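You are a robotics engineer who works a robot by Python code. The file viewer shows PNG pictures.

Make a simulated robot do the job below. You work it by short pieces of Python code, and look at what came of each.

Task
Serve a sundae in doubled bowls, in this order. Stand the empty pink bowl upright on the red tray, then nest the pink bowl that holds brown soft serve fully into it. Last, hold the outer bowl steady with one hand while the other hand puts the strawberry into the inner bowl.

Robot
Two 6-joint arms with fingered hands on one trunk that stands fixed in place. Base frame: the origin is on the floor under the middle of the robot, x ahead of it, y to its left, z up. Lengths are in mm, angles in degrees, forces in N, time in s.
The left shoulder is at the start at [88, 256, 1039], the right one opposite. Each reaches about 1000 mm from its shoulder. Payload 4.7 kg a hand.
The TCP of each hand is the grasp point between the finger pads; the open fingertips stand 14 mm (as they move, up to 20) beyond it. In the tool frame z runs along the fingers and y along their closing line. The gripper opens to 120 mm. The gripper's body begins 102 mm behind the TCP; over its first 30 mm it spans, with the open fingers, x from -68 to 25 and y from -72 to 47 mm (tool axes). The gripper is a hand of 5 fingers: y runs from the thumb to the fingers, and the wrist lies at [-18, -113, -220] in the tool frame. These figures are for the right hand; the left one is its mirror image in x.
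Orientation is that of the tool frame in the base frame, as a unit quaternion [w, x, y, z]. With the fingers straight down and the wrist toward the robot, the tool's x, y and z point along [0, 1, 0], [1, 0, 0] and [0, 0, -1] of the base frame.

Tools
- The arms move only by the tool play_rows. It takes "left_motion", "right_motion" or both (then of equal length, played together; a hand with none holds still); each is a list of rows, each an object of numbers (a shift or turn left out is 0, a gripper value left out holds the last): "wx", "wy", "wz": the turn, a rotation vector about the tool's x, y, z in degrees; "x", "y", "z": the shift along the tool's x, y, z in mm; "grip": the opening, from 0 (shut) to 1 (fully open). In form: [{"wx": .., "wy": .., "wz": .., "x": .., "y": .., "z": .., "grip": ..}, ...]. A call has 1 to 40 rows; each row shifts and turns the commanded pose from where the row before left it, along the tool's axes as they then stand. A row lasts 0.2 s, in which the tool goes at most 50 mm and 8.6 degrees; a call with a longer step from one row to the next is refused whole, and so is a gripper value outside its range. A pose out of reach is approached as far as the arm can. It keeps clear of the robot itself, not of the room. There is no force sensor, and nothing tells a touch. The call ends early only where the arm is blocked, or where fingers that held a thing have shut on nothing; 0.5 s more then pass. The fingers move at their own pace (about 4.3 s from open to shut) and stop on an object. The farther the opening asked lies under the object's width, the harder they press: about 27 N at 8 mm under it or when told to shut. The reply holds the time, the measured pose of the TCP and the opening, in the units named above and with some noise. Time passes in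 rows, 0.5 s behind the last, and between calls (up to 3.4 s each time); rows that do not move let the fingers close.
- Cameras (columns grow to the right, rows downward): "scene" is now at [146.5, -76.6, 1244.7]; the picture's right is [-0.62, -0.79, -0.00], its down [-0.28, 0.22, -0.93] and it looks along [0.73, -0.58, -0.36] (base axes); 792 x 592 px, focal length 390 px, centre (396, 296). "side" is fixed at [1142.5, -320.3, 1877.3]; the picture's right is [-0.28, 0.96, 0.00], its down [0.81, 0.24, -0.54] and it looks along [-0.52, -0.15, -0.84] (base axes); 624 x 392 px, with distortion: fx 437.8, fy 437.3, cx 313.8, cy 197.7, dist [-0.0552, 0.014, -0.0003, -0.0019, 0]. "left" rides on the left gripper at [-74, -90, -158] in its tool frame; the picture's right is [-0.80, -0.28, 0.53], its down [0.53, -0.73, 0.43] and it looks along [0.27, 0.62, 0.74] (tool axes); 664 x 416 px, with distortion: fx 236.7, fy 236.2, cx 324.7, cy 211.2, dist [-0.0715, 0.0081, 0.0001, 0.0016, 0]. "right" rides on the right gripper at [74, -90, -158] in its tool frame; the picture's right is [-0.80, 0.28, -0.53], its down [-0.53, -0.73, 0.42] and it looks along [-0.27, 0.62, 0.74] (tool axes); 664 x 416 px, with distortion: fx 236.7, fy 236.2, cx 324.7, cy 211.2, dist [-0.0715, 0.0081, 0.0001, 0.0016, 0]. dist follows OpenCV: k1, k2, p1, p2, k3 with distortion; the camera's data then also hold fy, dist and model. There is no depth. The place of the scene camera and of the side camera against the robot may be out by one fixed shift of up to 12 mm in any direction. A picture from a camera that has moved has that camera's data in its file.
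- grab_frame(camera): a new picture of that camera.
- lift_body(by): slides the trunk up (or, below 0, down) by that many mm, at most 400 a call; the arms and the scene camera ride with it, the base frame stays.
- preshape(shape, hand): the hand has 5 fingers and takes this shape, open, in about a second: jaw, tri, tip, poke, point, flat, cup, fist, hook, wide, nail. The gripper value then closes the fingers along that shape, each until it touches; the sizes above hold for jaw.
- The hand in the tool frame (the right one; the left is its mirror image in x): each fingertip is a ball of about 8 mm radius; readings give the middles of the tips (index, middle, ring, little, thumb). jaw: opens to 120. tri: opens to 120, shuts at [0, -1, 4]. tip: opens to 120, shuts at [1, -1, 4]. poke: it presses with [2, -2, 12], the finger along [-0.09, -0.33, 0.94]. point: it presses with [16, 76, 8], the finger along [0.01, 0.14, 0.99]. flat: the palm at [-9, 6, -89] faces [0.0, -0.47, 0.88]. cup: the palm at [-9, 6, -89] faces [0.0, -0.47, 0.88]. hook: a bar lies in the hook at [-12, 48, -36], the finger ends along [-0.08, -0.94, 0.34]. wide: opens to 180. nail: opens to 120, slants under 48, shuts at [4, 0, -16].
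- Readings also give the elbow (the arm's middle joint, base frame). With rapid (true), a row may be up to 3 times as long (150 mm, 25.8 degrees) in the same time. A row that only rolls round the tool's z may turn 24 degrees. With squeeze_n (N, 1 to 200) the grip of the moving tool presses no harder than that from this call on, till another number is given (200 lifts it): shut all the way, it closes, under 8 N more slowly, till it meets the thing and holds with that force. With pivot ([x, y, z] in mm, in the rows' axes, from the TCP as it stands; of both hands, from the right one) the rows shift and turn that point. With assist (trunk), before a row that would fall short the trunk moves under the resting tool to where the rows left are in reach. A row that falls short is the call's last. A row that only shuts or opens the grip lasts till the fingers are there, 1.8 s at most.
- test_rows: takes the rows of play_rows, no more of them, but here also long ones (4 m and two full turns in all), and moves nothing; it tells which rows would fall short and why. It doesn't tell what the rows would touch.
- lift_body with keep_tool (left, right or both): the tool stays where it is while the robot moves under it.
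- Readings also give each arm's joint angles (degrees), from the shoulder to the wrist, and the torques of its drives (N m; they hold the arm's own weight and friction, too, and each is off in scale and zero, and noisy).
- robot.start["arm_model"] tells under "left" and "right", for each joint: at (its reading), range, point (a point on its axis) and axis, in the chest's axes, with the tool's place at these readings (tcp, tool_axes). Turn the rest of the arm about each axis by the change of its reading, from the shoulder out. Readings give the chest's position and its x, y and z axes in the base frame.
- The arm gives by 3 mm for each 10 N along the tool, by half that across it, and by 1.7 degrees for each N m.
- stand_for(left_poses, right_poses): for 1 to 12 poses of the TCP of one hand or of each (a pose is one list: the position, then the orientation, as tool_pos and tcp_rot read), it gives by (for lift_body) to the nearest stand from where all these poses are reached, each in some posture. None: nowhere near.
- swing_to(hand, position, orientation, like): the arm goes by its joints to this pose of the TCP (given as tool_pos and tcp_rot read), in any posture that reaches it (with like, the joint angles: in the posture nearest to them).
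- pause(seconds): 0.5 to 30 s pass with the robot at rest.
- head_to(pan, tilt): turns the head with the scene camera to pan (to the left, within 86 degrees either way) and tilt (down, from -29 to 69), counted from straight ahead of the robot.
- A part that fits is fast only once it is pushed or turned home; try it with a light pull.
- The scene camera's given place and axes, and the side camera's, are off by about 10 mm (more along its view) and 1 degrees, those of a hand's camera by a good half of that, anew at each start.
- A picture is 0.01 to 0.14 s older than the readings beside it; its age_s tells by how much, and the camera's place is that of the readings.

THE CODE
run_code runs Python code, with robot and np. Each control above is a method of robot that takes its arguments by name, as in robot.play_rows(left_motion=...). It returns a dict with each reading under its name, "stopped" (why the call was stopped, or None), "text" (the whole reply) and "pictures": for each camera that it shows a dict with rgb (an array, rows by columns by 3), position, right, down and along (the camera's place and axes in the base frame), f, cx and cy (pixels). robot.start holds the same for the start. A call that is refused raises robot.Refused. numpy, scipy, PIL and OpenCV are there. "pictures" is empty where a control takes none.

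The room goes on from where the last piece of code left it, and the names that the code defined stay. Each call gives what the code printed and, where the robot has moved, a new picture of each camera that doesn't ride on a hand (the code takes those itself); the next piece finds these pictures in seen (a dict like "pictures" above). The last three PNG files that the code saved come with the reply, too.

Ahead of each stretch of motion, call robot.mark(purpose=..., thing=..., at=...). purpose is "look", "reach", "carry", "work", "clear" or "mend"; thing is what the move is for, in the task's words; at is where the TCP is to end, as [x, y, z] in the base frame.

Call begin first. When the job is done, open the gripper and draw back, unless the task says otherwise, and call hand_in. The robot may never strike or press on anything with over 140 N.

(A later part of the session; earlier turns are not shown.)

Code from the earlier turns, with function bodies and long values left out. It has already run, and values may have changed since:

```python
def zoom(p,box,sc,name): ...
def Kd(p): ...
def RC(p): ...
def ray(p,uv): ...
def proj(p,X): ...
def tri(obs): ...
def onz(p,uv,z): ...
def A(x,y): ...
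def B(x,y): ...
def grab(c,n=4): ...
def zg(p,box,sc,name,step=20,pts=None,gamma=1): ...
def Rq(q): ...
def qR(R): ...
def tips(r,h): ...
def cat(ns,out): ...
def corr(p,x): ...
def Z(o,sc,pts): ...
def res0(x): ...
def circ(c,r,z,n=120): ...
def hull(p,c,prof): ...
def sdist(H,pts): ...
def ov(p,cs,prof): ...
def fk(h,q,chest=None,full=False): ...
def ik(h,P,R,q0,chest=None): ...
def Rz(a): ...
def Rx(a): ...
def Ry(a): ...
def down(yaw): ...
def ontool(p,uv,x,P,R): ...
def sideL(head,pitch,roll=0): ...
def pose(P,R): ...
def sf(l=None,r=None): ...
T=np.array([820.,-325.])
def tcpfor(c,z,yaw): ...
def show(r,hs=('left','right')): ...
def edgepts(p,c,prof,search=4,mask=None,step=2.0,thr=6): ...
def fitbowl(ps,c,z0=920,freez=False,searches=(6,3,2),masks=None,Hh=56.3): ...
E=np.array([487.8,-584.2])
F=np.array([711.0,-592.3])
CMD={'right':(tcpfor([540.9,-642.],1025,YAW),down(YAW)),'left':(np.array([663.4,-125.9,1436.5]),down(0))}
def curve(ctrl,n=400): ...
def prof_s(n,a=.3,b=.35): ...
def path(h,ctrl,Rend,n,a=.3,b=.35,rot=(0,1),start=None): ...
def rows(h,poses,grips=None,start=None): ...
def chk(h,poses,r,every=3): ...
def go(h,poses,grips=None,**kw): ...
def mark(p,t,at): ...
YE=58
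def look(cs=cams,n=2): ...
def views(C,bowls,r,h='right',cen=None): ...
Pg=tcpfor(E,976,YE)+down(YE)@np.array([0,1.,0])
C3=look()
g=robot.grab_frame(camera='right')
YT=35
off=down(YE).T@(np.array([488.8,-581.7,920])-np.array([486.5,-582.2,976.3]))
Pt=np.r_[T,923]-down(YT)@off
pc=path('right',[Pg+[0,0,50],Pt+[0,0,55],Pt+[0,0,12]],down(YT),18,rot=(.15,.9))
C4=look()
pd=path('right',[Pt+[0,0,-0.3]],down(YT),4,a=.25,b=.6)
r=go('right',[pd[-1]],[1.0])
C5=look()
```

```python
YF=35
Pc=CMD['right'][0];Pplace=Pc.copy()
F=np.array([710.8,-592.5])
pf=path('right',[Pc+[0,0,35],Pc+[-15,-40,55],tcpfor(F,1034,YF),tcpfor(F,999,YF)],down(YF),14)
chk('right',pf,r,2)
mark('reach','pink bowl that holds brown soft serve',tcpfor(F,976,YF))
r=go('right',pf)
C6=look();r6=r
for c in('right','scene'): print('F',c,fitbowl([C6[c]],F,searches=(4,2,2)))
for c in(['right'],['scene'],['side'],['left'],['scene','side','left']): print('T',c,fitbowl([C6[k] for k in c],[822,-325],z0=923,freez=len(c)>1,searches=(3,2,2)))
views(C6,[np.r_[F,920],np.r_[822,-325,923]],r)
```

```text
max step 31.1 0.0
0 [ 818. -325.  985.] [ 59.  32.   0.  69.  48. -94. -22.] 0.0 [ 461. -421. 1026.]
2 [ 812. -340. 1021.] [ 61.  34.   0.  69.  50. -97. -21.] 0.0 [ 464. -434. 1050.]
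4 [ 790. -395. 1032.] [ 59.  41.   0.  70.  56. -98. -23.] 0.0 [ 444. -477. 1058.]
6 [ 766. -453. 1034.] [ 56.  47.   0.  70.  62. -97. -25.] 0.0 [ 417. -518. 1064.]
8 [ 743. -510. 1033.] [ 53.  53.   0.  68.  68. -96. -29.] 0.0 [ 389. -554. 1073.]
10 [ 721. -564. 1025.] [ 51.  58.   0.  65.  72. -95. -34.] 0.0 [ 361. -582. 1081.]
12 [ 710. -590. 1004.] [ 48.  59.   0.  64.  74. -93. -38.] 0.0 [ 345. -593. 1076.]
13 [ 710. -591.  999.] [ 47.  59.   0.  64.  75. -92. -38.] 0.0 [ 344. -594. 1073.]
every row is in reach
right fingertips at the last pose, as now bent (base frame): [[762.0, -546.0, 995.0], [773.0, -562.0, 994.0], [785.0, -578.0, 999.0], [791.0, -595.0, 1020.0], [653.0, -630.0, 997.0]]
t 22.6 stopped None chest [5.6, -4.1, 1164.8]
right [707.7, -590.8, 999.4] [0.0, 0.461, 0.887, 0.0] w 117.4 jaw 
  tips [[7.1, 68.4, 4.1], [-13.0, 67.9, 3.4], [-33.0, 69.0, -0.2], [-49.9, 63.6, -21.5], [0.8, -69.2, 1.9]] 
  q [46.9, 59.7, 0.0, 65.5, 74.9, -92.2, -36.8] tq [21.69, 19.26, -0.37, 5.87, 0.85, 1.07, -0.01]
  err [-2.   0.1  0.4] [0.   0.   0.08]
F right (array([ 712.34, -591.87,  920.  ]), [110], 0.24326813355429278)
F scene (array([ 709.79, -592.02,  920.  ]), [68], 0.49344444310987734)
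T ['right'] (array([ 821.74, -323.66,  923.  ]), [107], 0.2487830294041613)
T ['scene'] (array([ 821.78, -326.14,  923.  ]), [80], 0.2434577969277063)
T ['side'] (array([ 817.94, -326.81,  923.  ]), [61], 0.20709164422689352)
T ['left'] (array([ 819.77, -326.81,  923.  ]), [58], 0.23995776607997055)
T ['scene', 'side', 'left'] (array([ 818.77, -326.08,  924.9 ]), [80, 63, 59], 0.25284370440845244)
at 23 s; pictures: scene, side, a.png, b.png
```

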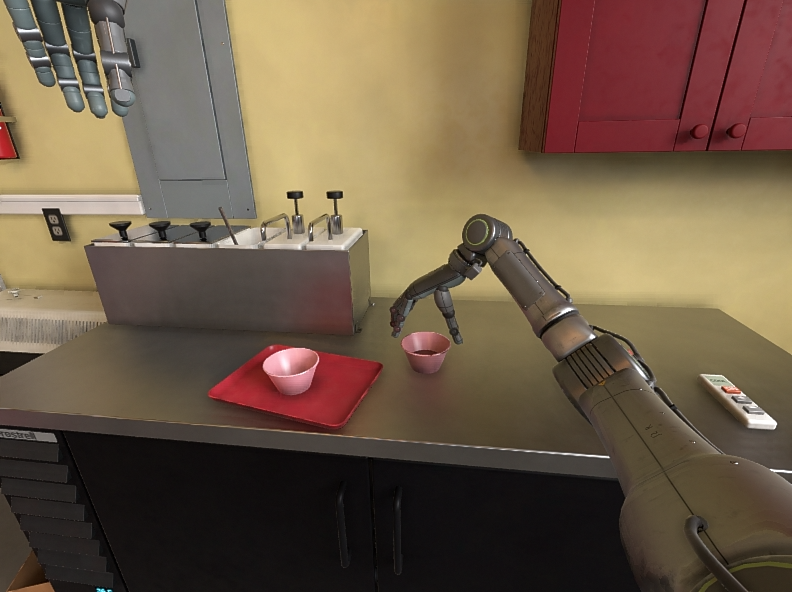

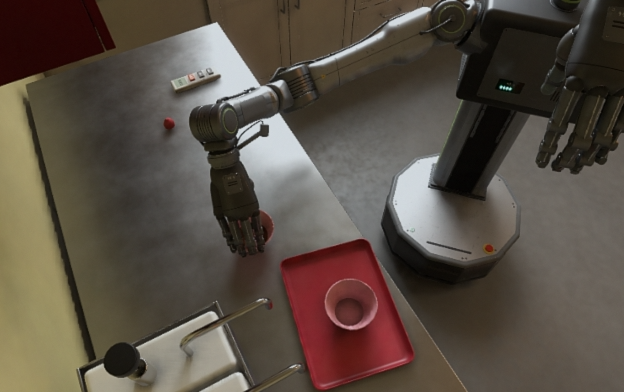

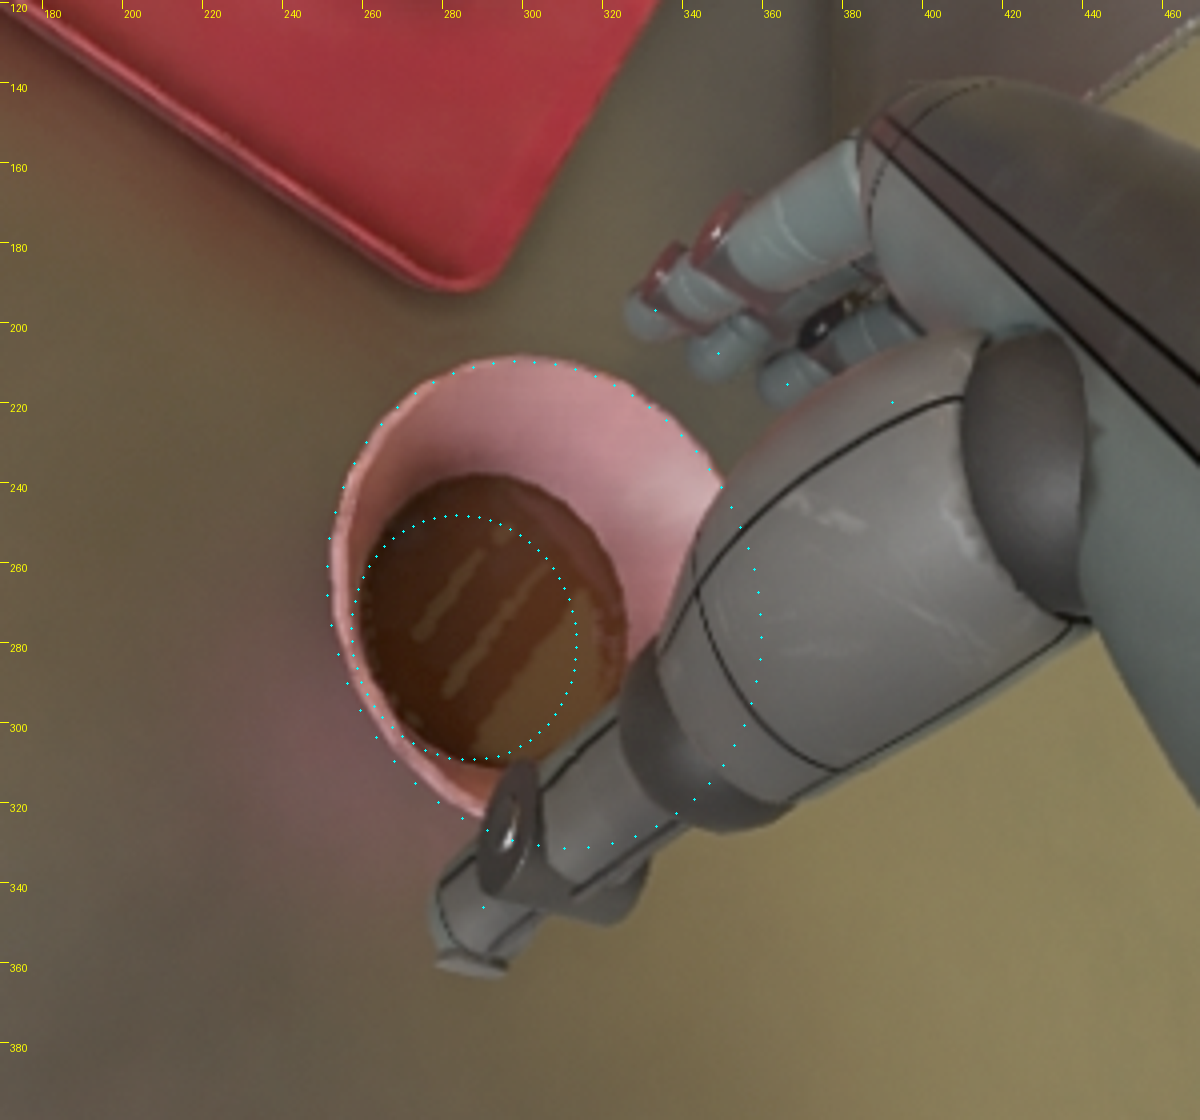

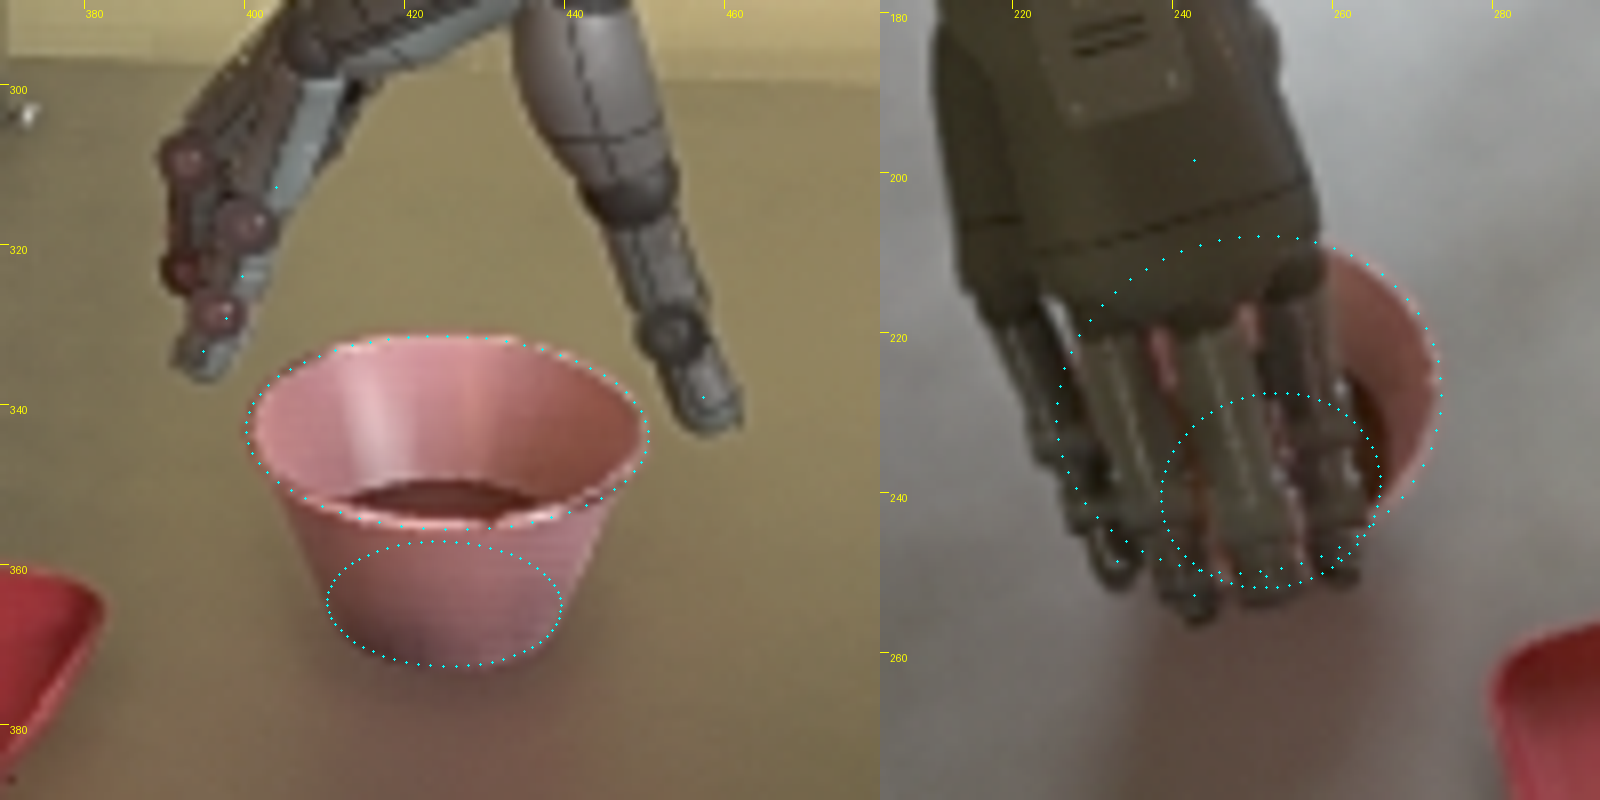

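```python
Pg2=tcpfor(F,976.8,YF)+down(YF)@np.array([0,1.2,0])
pa=path('right',[Pg2],down(YF),4)
r=go('right',pa+[pa[-1]]*2,[None]*4+[0.8,None],squeeze_n=12)
C7=look();r7=r
for c in('right','scene'): print(c,fitbowl([C7[c]],F,searches=(4,2,2)))
def rel(C,z0,c):
    x=fitbowl([C['right']],c,z0=z0,searches=(4,2,2))[0]; return RC(C['right']).T@(x+[0,0,56]-C['right']['position'])
print(rel(C3,920,E),rel(C4,935,T),rel(C5,923,T),rel(C7,920,F))
views(C7,[np.r_[F,920]],r)
```

```text
t 24.9 stopped None chest [5.4, -4.1, 1164.8]
right [709.7, -590.7, 977.3] [0.001, 0.461, 0.887, -0.001] w 108.9 jaw 
  tips [[6.4, 59.8, 5.0], [-13.9, 57.6, 5.0], [-33.0, 54.1, 0.1], [-51.0, 56.0, -17.4], [-0.4, -59.3, 5.0]] 
  q [45.2, 58.8, 0.0, 65.4, 74.6, -90.6, -37.7] tq [22.56, 19.21, -0.31, 5.55, 0.81, 0.96, -0.11]
  err [-0.9 -0.5  0.5] [-0.15 -0.05  0.08]
right (array([ 712.93, -592.8 ,  920.  ]), [106], 0.24220108102513238)
scene (array([ 709.87, -593.58,  920.  ]), [59], 0.25698707697160617)
[  1.59  38.29 197.74] [  1.76  38.76 197.63] [  2.44  38.39 196.52] [  0.68  39.25 196.59]
at 25 s; pictures: scene, side, a.png, b.png
```

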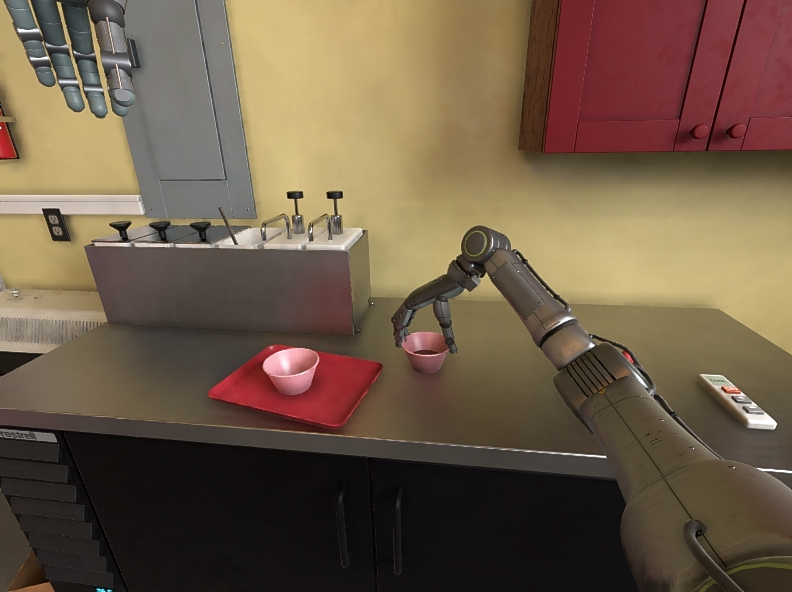

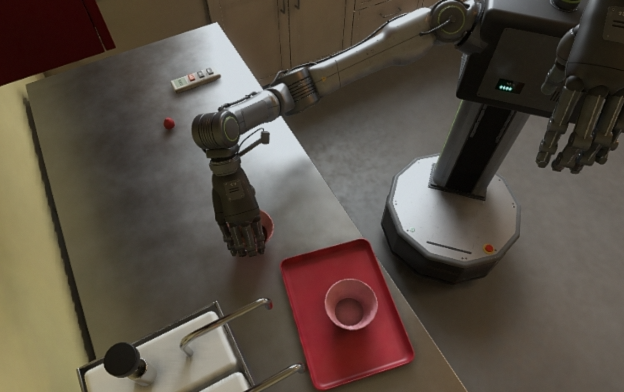

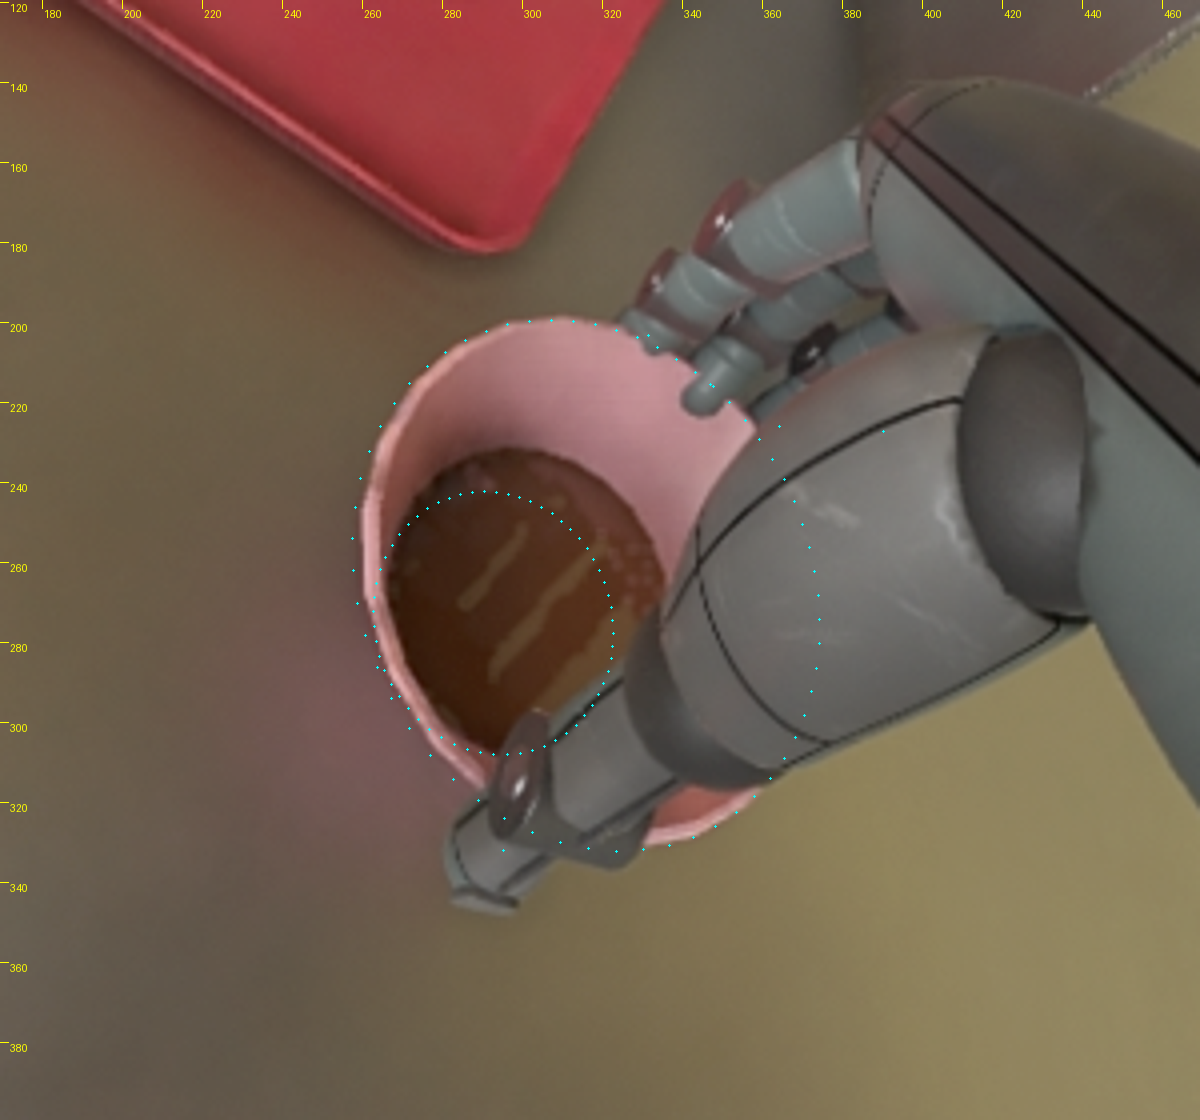

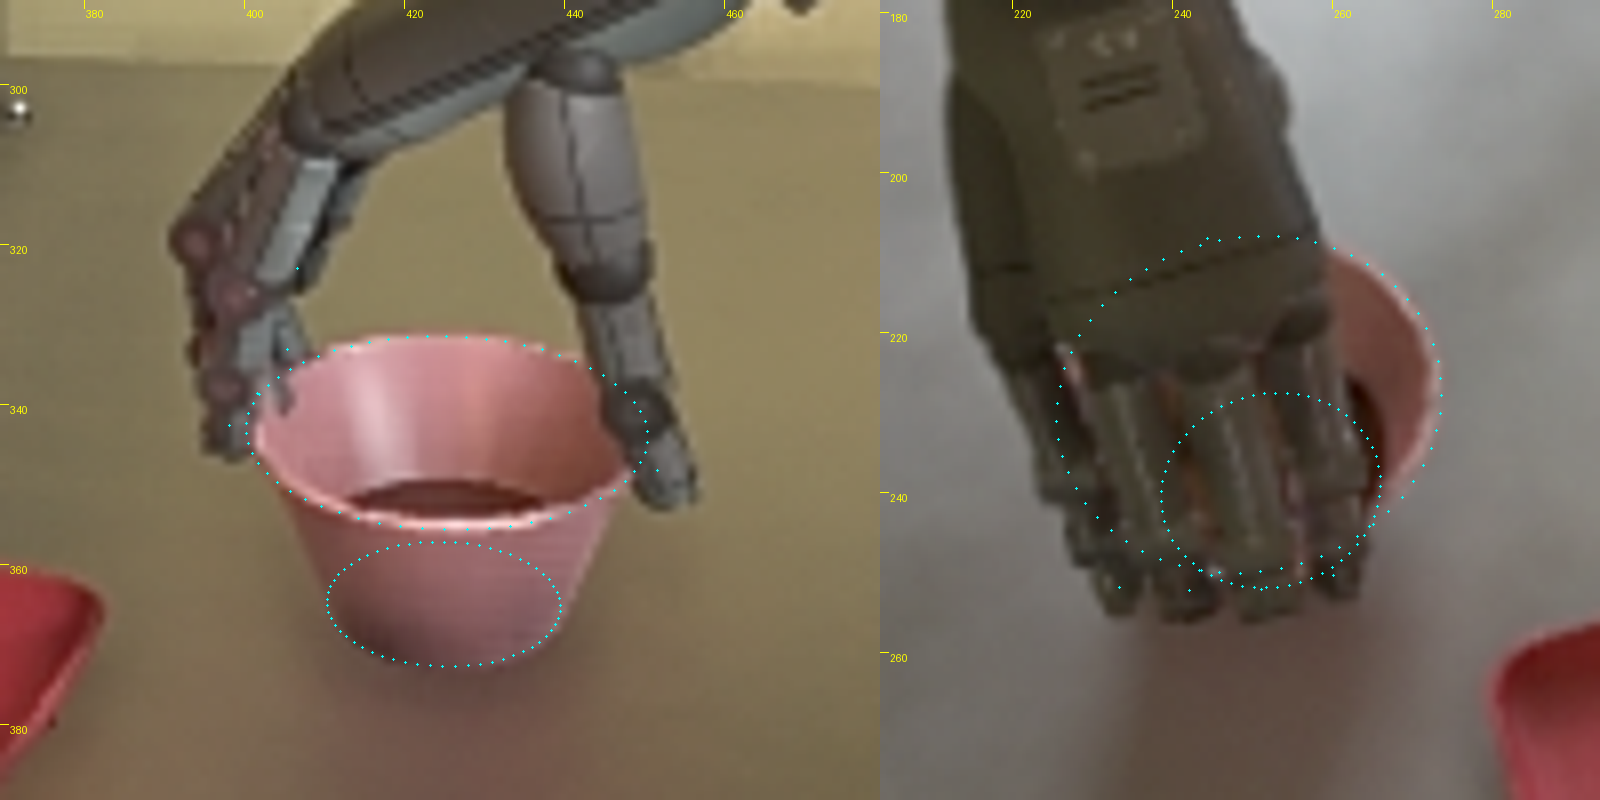

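```python
mark('carry','pink bowl that holds brown soft serve',Pplace+[0,0,11])
r=go('right',path('right',[Pg2+[0,0,16]],down(YF),3,a=.5,b=.4))
C8=look();r8=r
for c in(['right'],['scene'],['right','scene']): print(c,fitbowl([C8[k] for k in c],F,z0=936,freez=True,searches=(4,2,2)))
print(rel(C7,920,F),rel(C8,936,F))
views(C8,[np.r_[F,936]],r)
```

```text
t 25.9 stopped None chest [5.5, -4.1, 1164.8]
right [710.9, -590.7, 993.0] [0.001, 0.461, 0.887, -0.001] w 106.3 jaw 
  tips [[7.4, 58.7, 5.2], [-13.0, 55.9, 4.6], [-33.0, 54.9, 0.5], [-51.0, 56.0, -17.4], [-0.4, -59.3, 5.0]] 
  q [46.8, 59.2, 0.0, 64.9, 74.5, -91.8, -37.3] tq [22.93, 19.41, -0.29, 5.55, 0.85, 0.95, -0.06]
  err [ 0.3 -0.5  0.2] [-0.15 -0.05  0.08]
['right'] (array([ 712.75, -590.55,  935.72]), [107], 0.25184029436310595)
['scene'] (array([ 715.74, -597.92,  932.16]), [59], 0.2506719750996787)
['right', 'scene'] (array([ 712.75, -590.58,  935.64]), [107, 46], 0.28732005949231)
[  0.68  39.25 196.59] [  0.66  39.61 197.43]
at 26 s; pictures: scene, side, a.png, b.png
```

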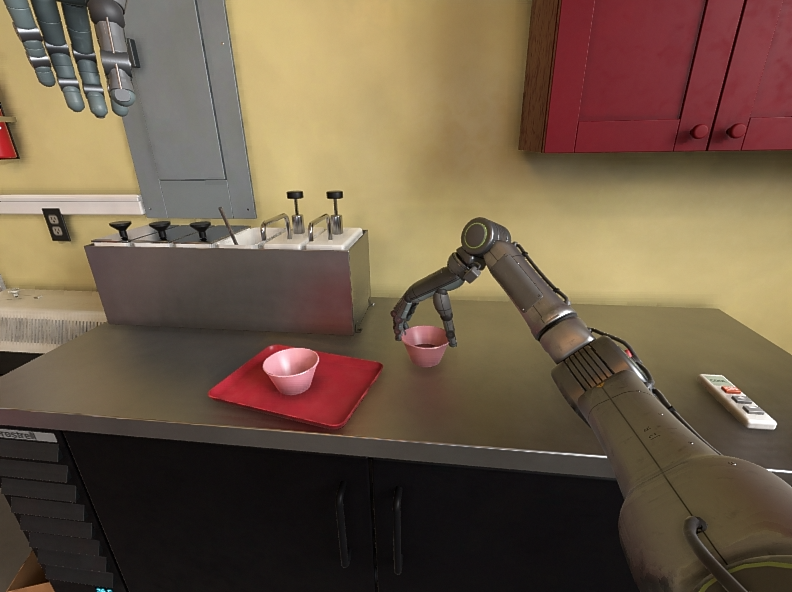

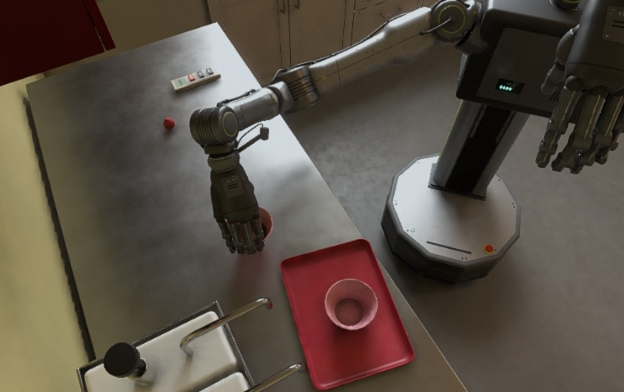

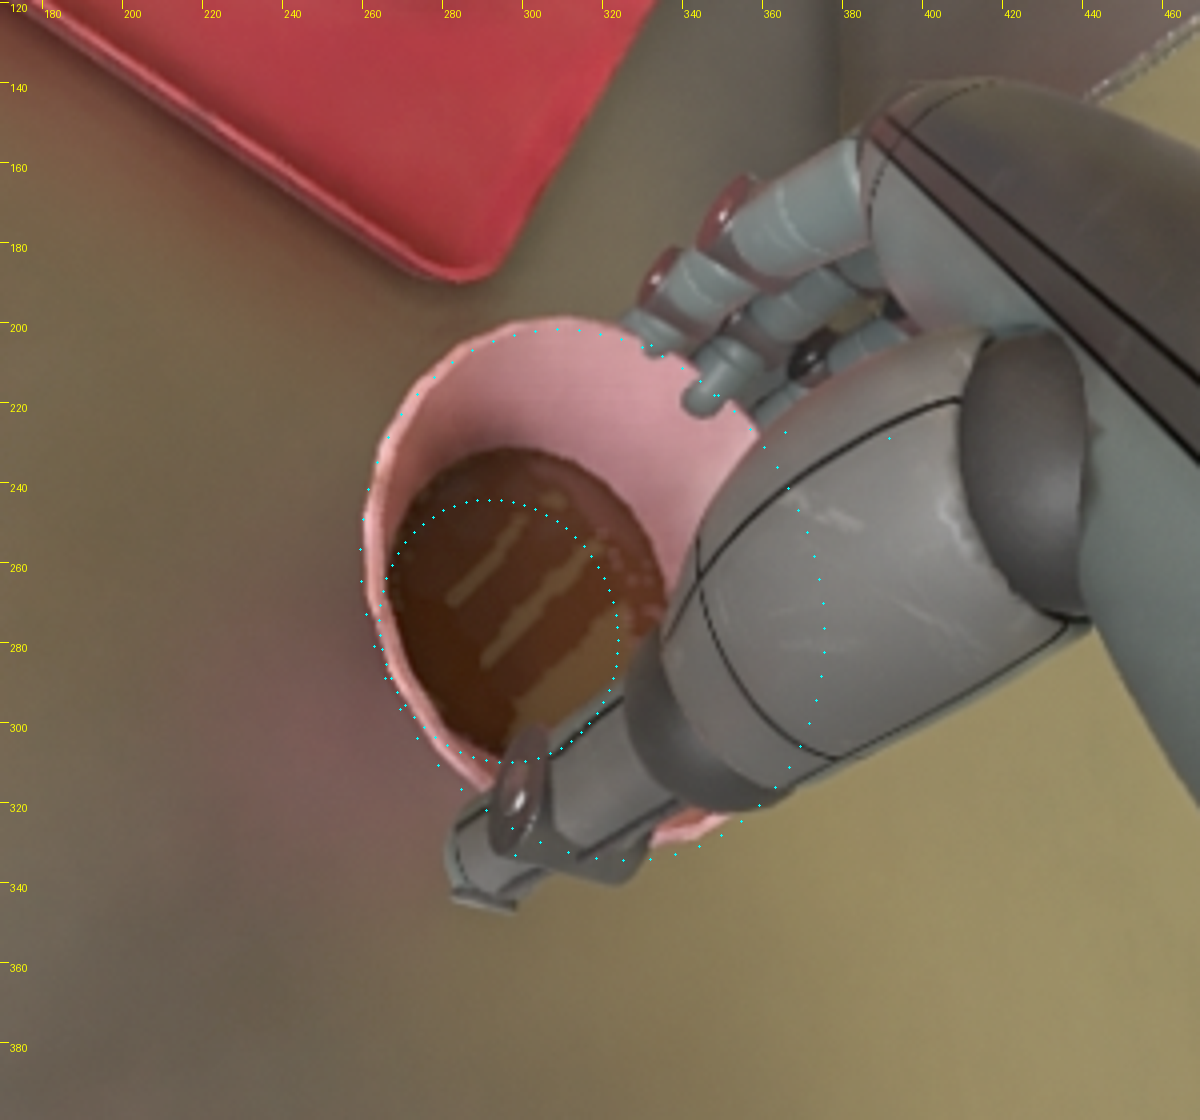

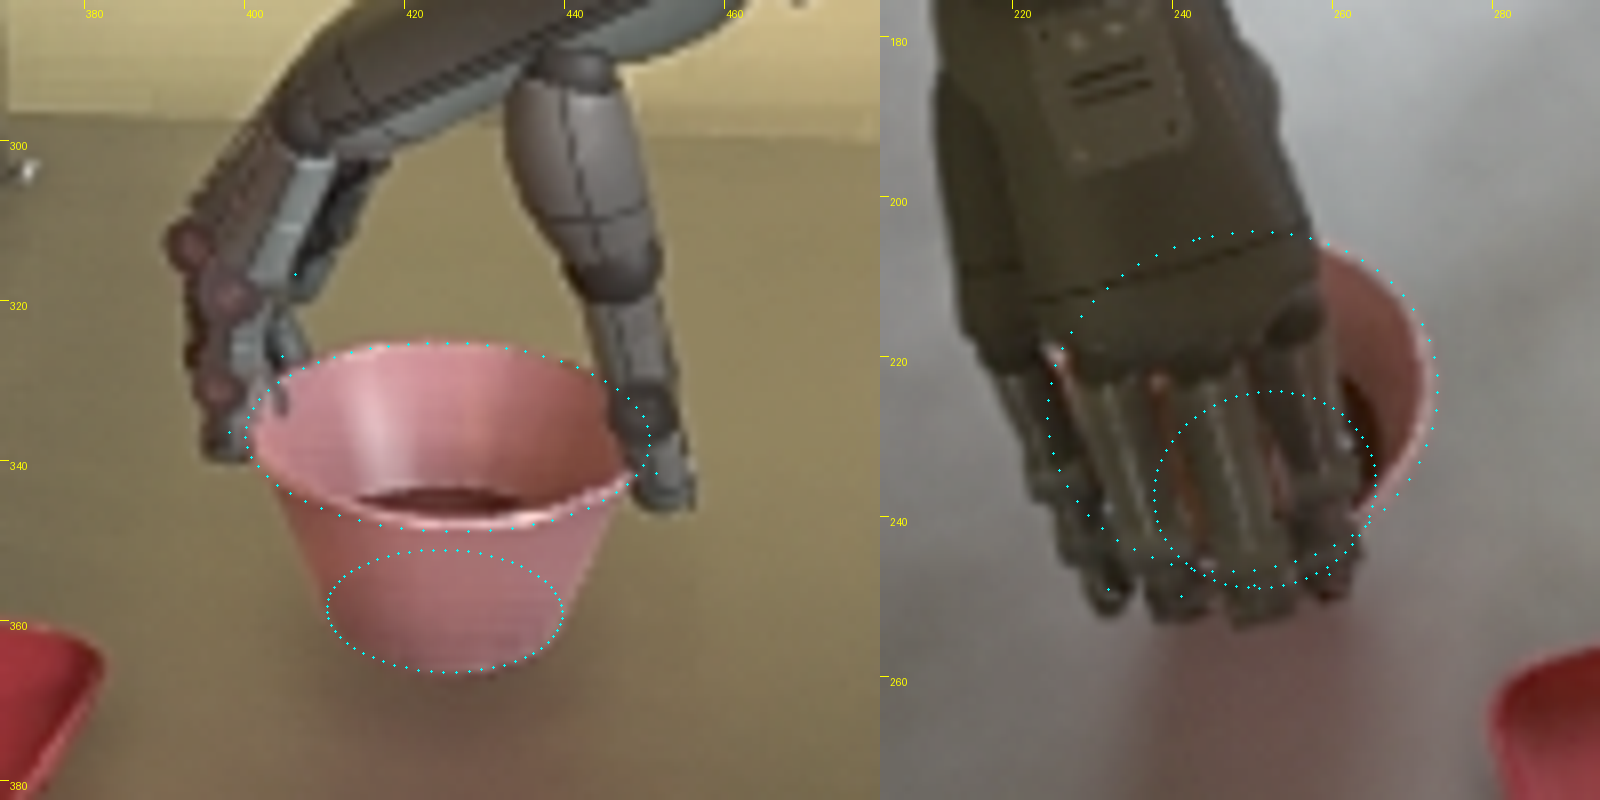

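```python
Pn=Pplace-down(YF)@np.array([.56,-.82,0])
def at(P,z): return np.r_[P[:2],z]
pc=path('right',[at(Pg2,1058)+[12,30,0],at(Pn,1062),at(Pn,1036)],down(YF),17,a=.35,b=.45)
chk('right',pc,r,2)
r=go('right',pc)
C9=look();r9=r
print(rel(C9,979.5,[822,-325]))
views(C9,[np.r_[821,-325.5,923.5],np.r_[821,-325.5,979.5]],r,cen=np.r_[821,-325,990])
zg(C9['left'],(420,160,540,270),8,'c.png',pts=ov(C9['left'],[[821,-325.5]],[(55.3,979.5),(55.3,1035.5)]))
```

```text
max step 26.3 0.0
0 [ 711. -589.  996.] [ 47.  59.   0.  64.  74. -92. -38.] 0.0 [ 344. -594. 1071.]
2 [ 717. -574. 1017.] [ 49.  58.   0.  65.  73. -94. -35.] 0.0 [ 355. -588. 1079.]
4 [ 731. -539. 1042.] [ 53.  56.   0.  67.  70. -96. -31.] 0.0 [ 377. -571. 1085.]
6 [ 750. -493. 1056.] [ 56.  51.   0.  69.  66. -98. -27.] 0.0 [ 403. -544. 1084.]
8 [ 770. -444. 1060.] [ 59.  46.   0.  70.  61. -99. -24.] 0.0 [ 428. -512. 1080.]
10 [ 789. -396. 1060.] [ 61.  41.   0.  70.  56. -99. -22.] 0.0 [ 450. -478. 1076.]
12 [ 806. -355. 1055.] [ 63.  37.   0.  69.  52. -99. -21.] 0.0 [ 466. -446. 1073.]
14 [ 817. -329. 1045.] [ 64.  34.   0.  68.  49. -98. -20.] 0.0 [ 474. -425. 1067.]
16 [ 819. -325. 1036.] [ 63.  33.   0.  68.  49. -97. -20.] 0.0 [ 474. -421. 1061.]
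every row is in reach
right fingertips at the last pose, as now bent (base frame): [[863.0, -285.0, 1031.0], [872.0, -303.0, 1031.0], [882.0, -320.0, 1036.0], [894.0, -334.0, 1053.0], [771.0, -358.0, 1031.0]]
t 29.9 stopped None chest [7.0, -1.6, 1165.0]
right [818.6, -324.0, 1037.3] [0.001, 0.461, 0.887, -0.001] w 102.2 jaw 
  tips [[6.8, 58.1, 5.7], [-13.4, 54.7, 4.9], [-33.8, 53.4, -0.7], [-51.6, 55.4, -16.6], [0.1, -59.6, 3.8]] 
  q [63.2, 33.0, 0.0, 68.9, 48.7, -98.1, -19.8] tq [29.78, 12.27, -0.22, 7.02, 0.63, 1.31, -0.1]
  err [-0.1  0.5  1.3] [-0.15 -0.05  0.08]
[  1.08  39.74 197.15]
at 30 s; pictures: scene, side, a.png, b.png, c.png
```

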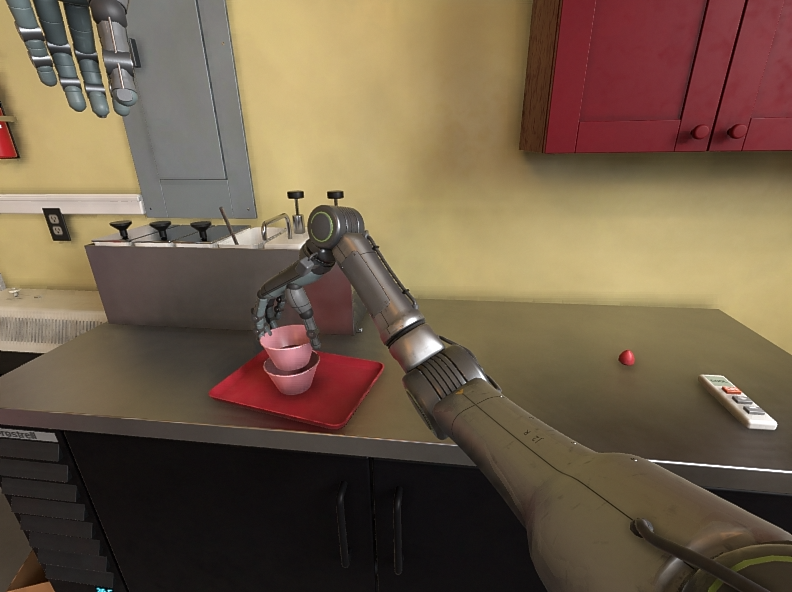

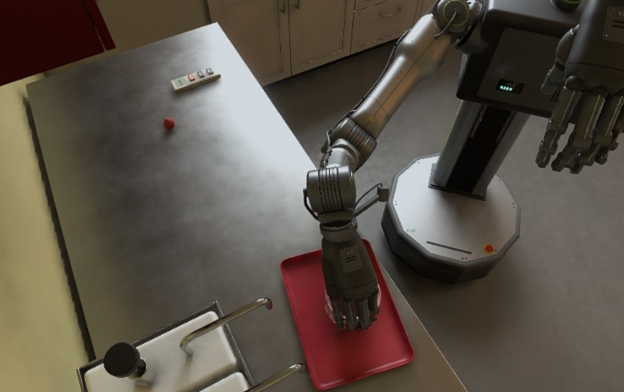

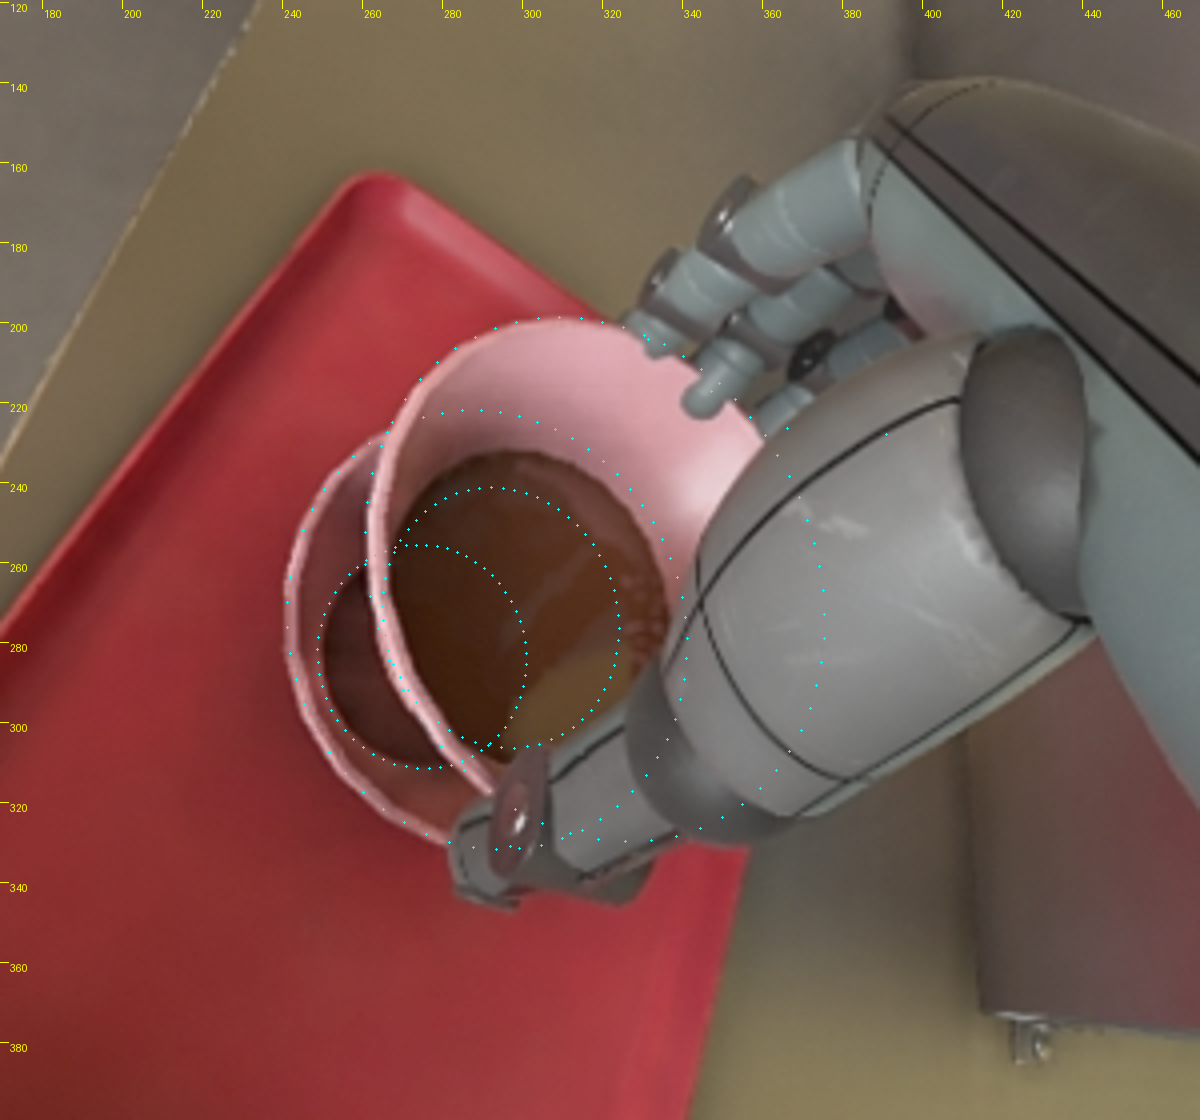

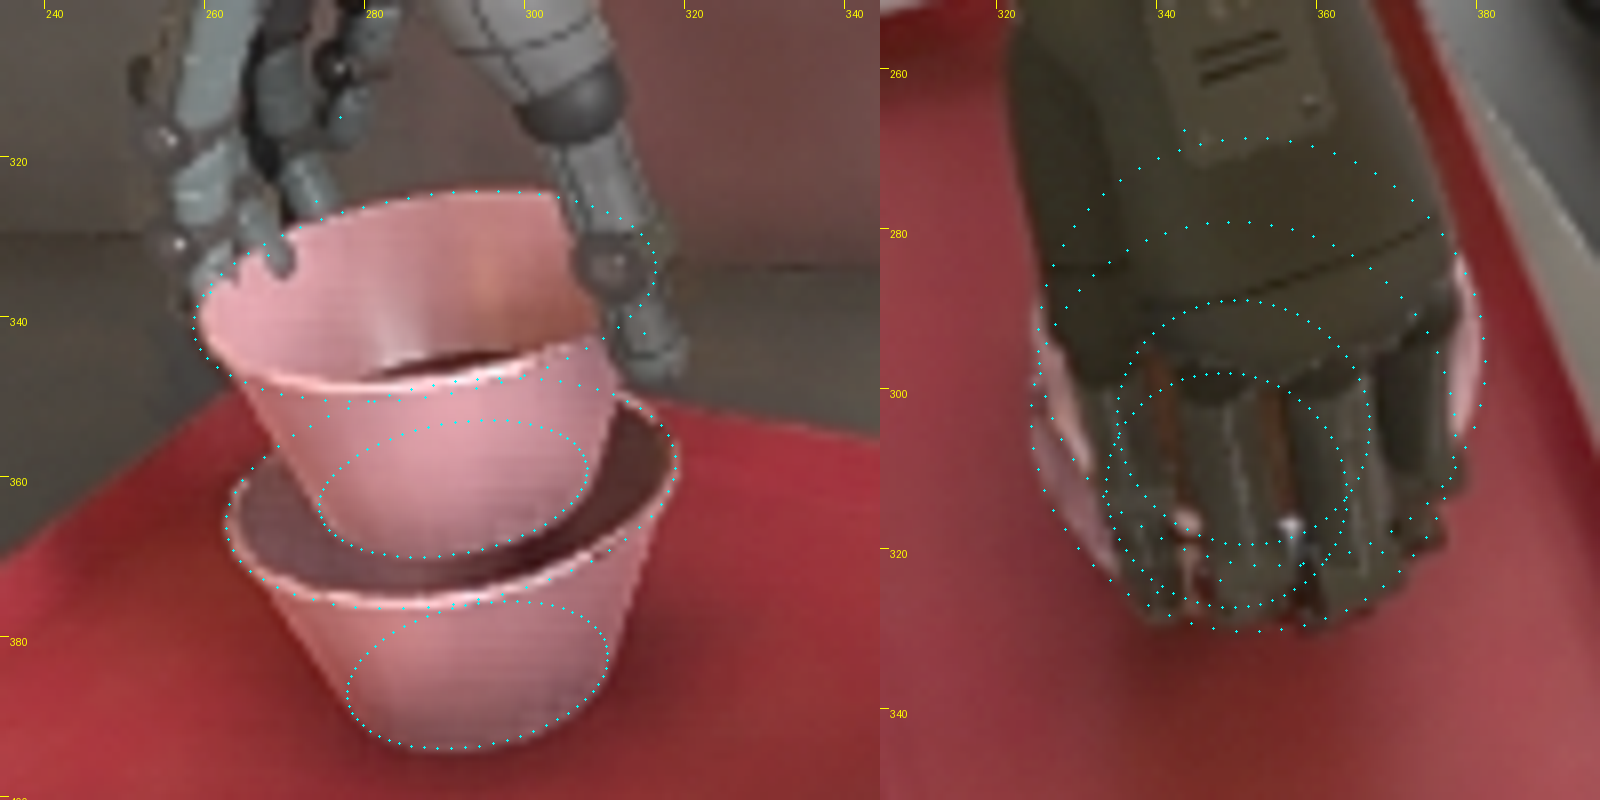

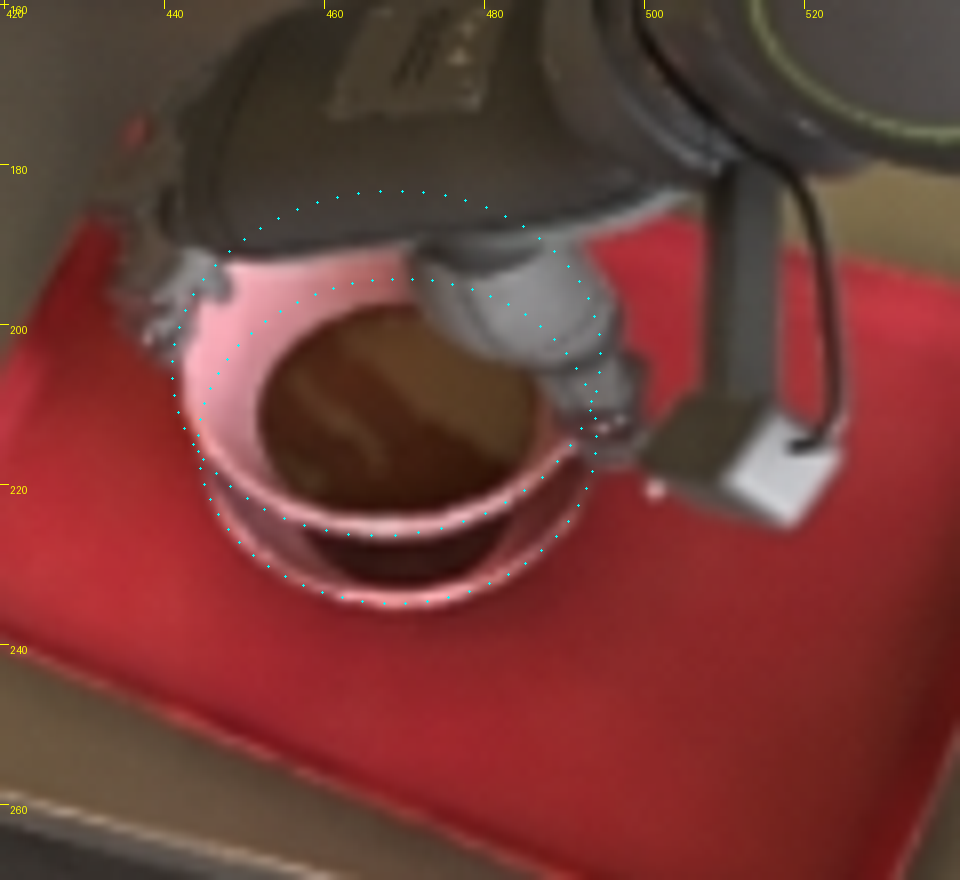

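```python
Pn=Pn+[-.5,1.2,0]
r=go('right',path('right',[at(Pn,990.5)],down(YF),7,a=.25,b=.6))
C10=look();r10=r
print(rel(C10,934,[822,-325]))
views(C10,[np.r_[821,-325.5,923.5],np.r_[821,-325.5,934]],r,cen=np.r_[821,-325,970])
zg(C10['scene'],(250,335,335,400),14,'c.png',gamma=.8)
```

```text
t 31.6 stopped None chest [6.1, -2.7, 1164.9]
right [815.5, -322.7, 994.1] [0.002, 0.461, 0.887, 0.0] w 102.1 jaw 
  tips [[5.6, 56.8, 6.0], [-13.4, 54.7, 4.9], [-33.2, 52.3, 0.2], [-51.5, 53.9, -16.1], [0.5, -59.9, 3.7]] 
  q [59.1, 31.8, 0.0, 70.5, 47.8, -95.3, -20.7] tq [25.45, 9.45, -0.32, 5.47, 0.28, 0.98, -0.14]
  err [-2.7  0.6  3.6] [-0.11 -0.2   0.08]
[ -0.18  39.94 200.31]
at 32 s; pictures: scene, side, a.png, b.png, c.png
```

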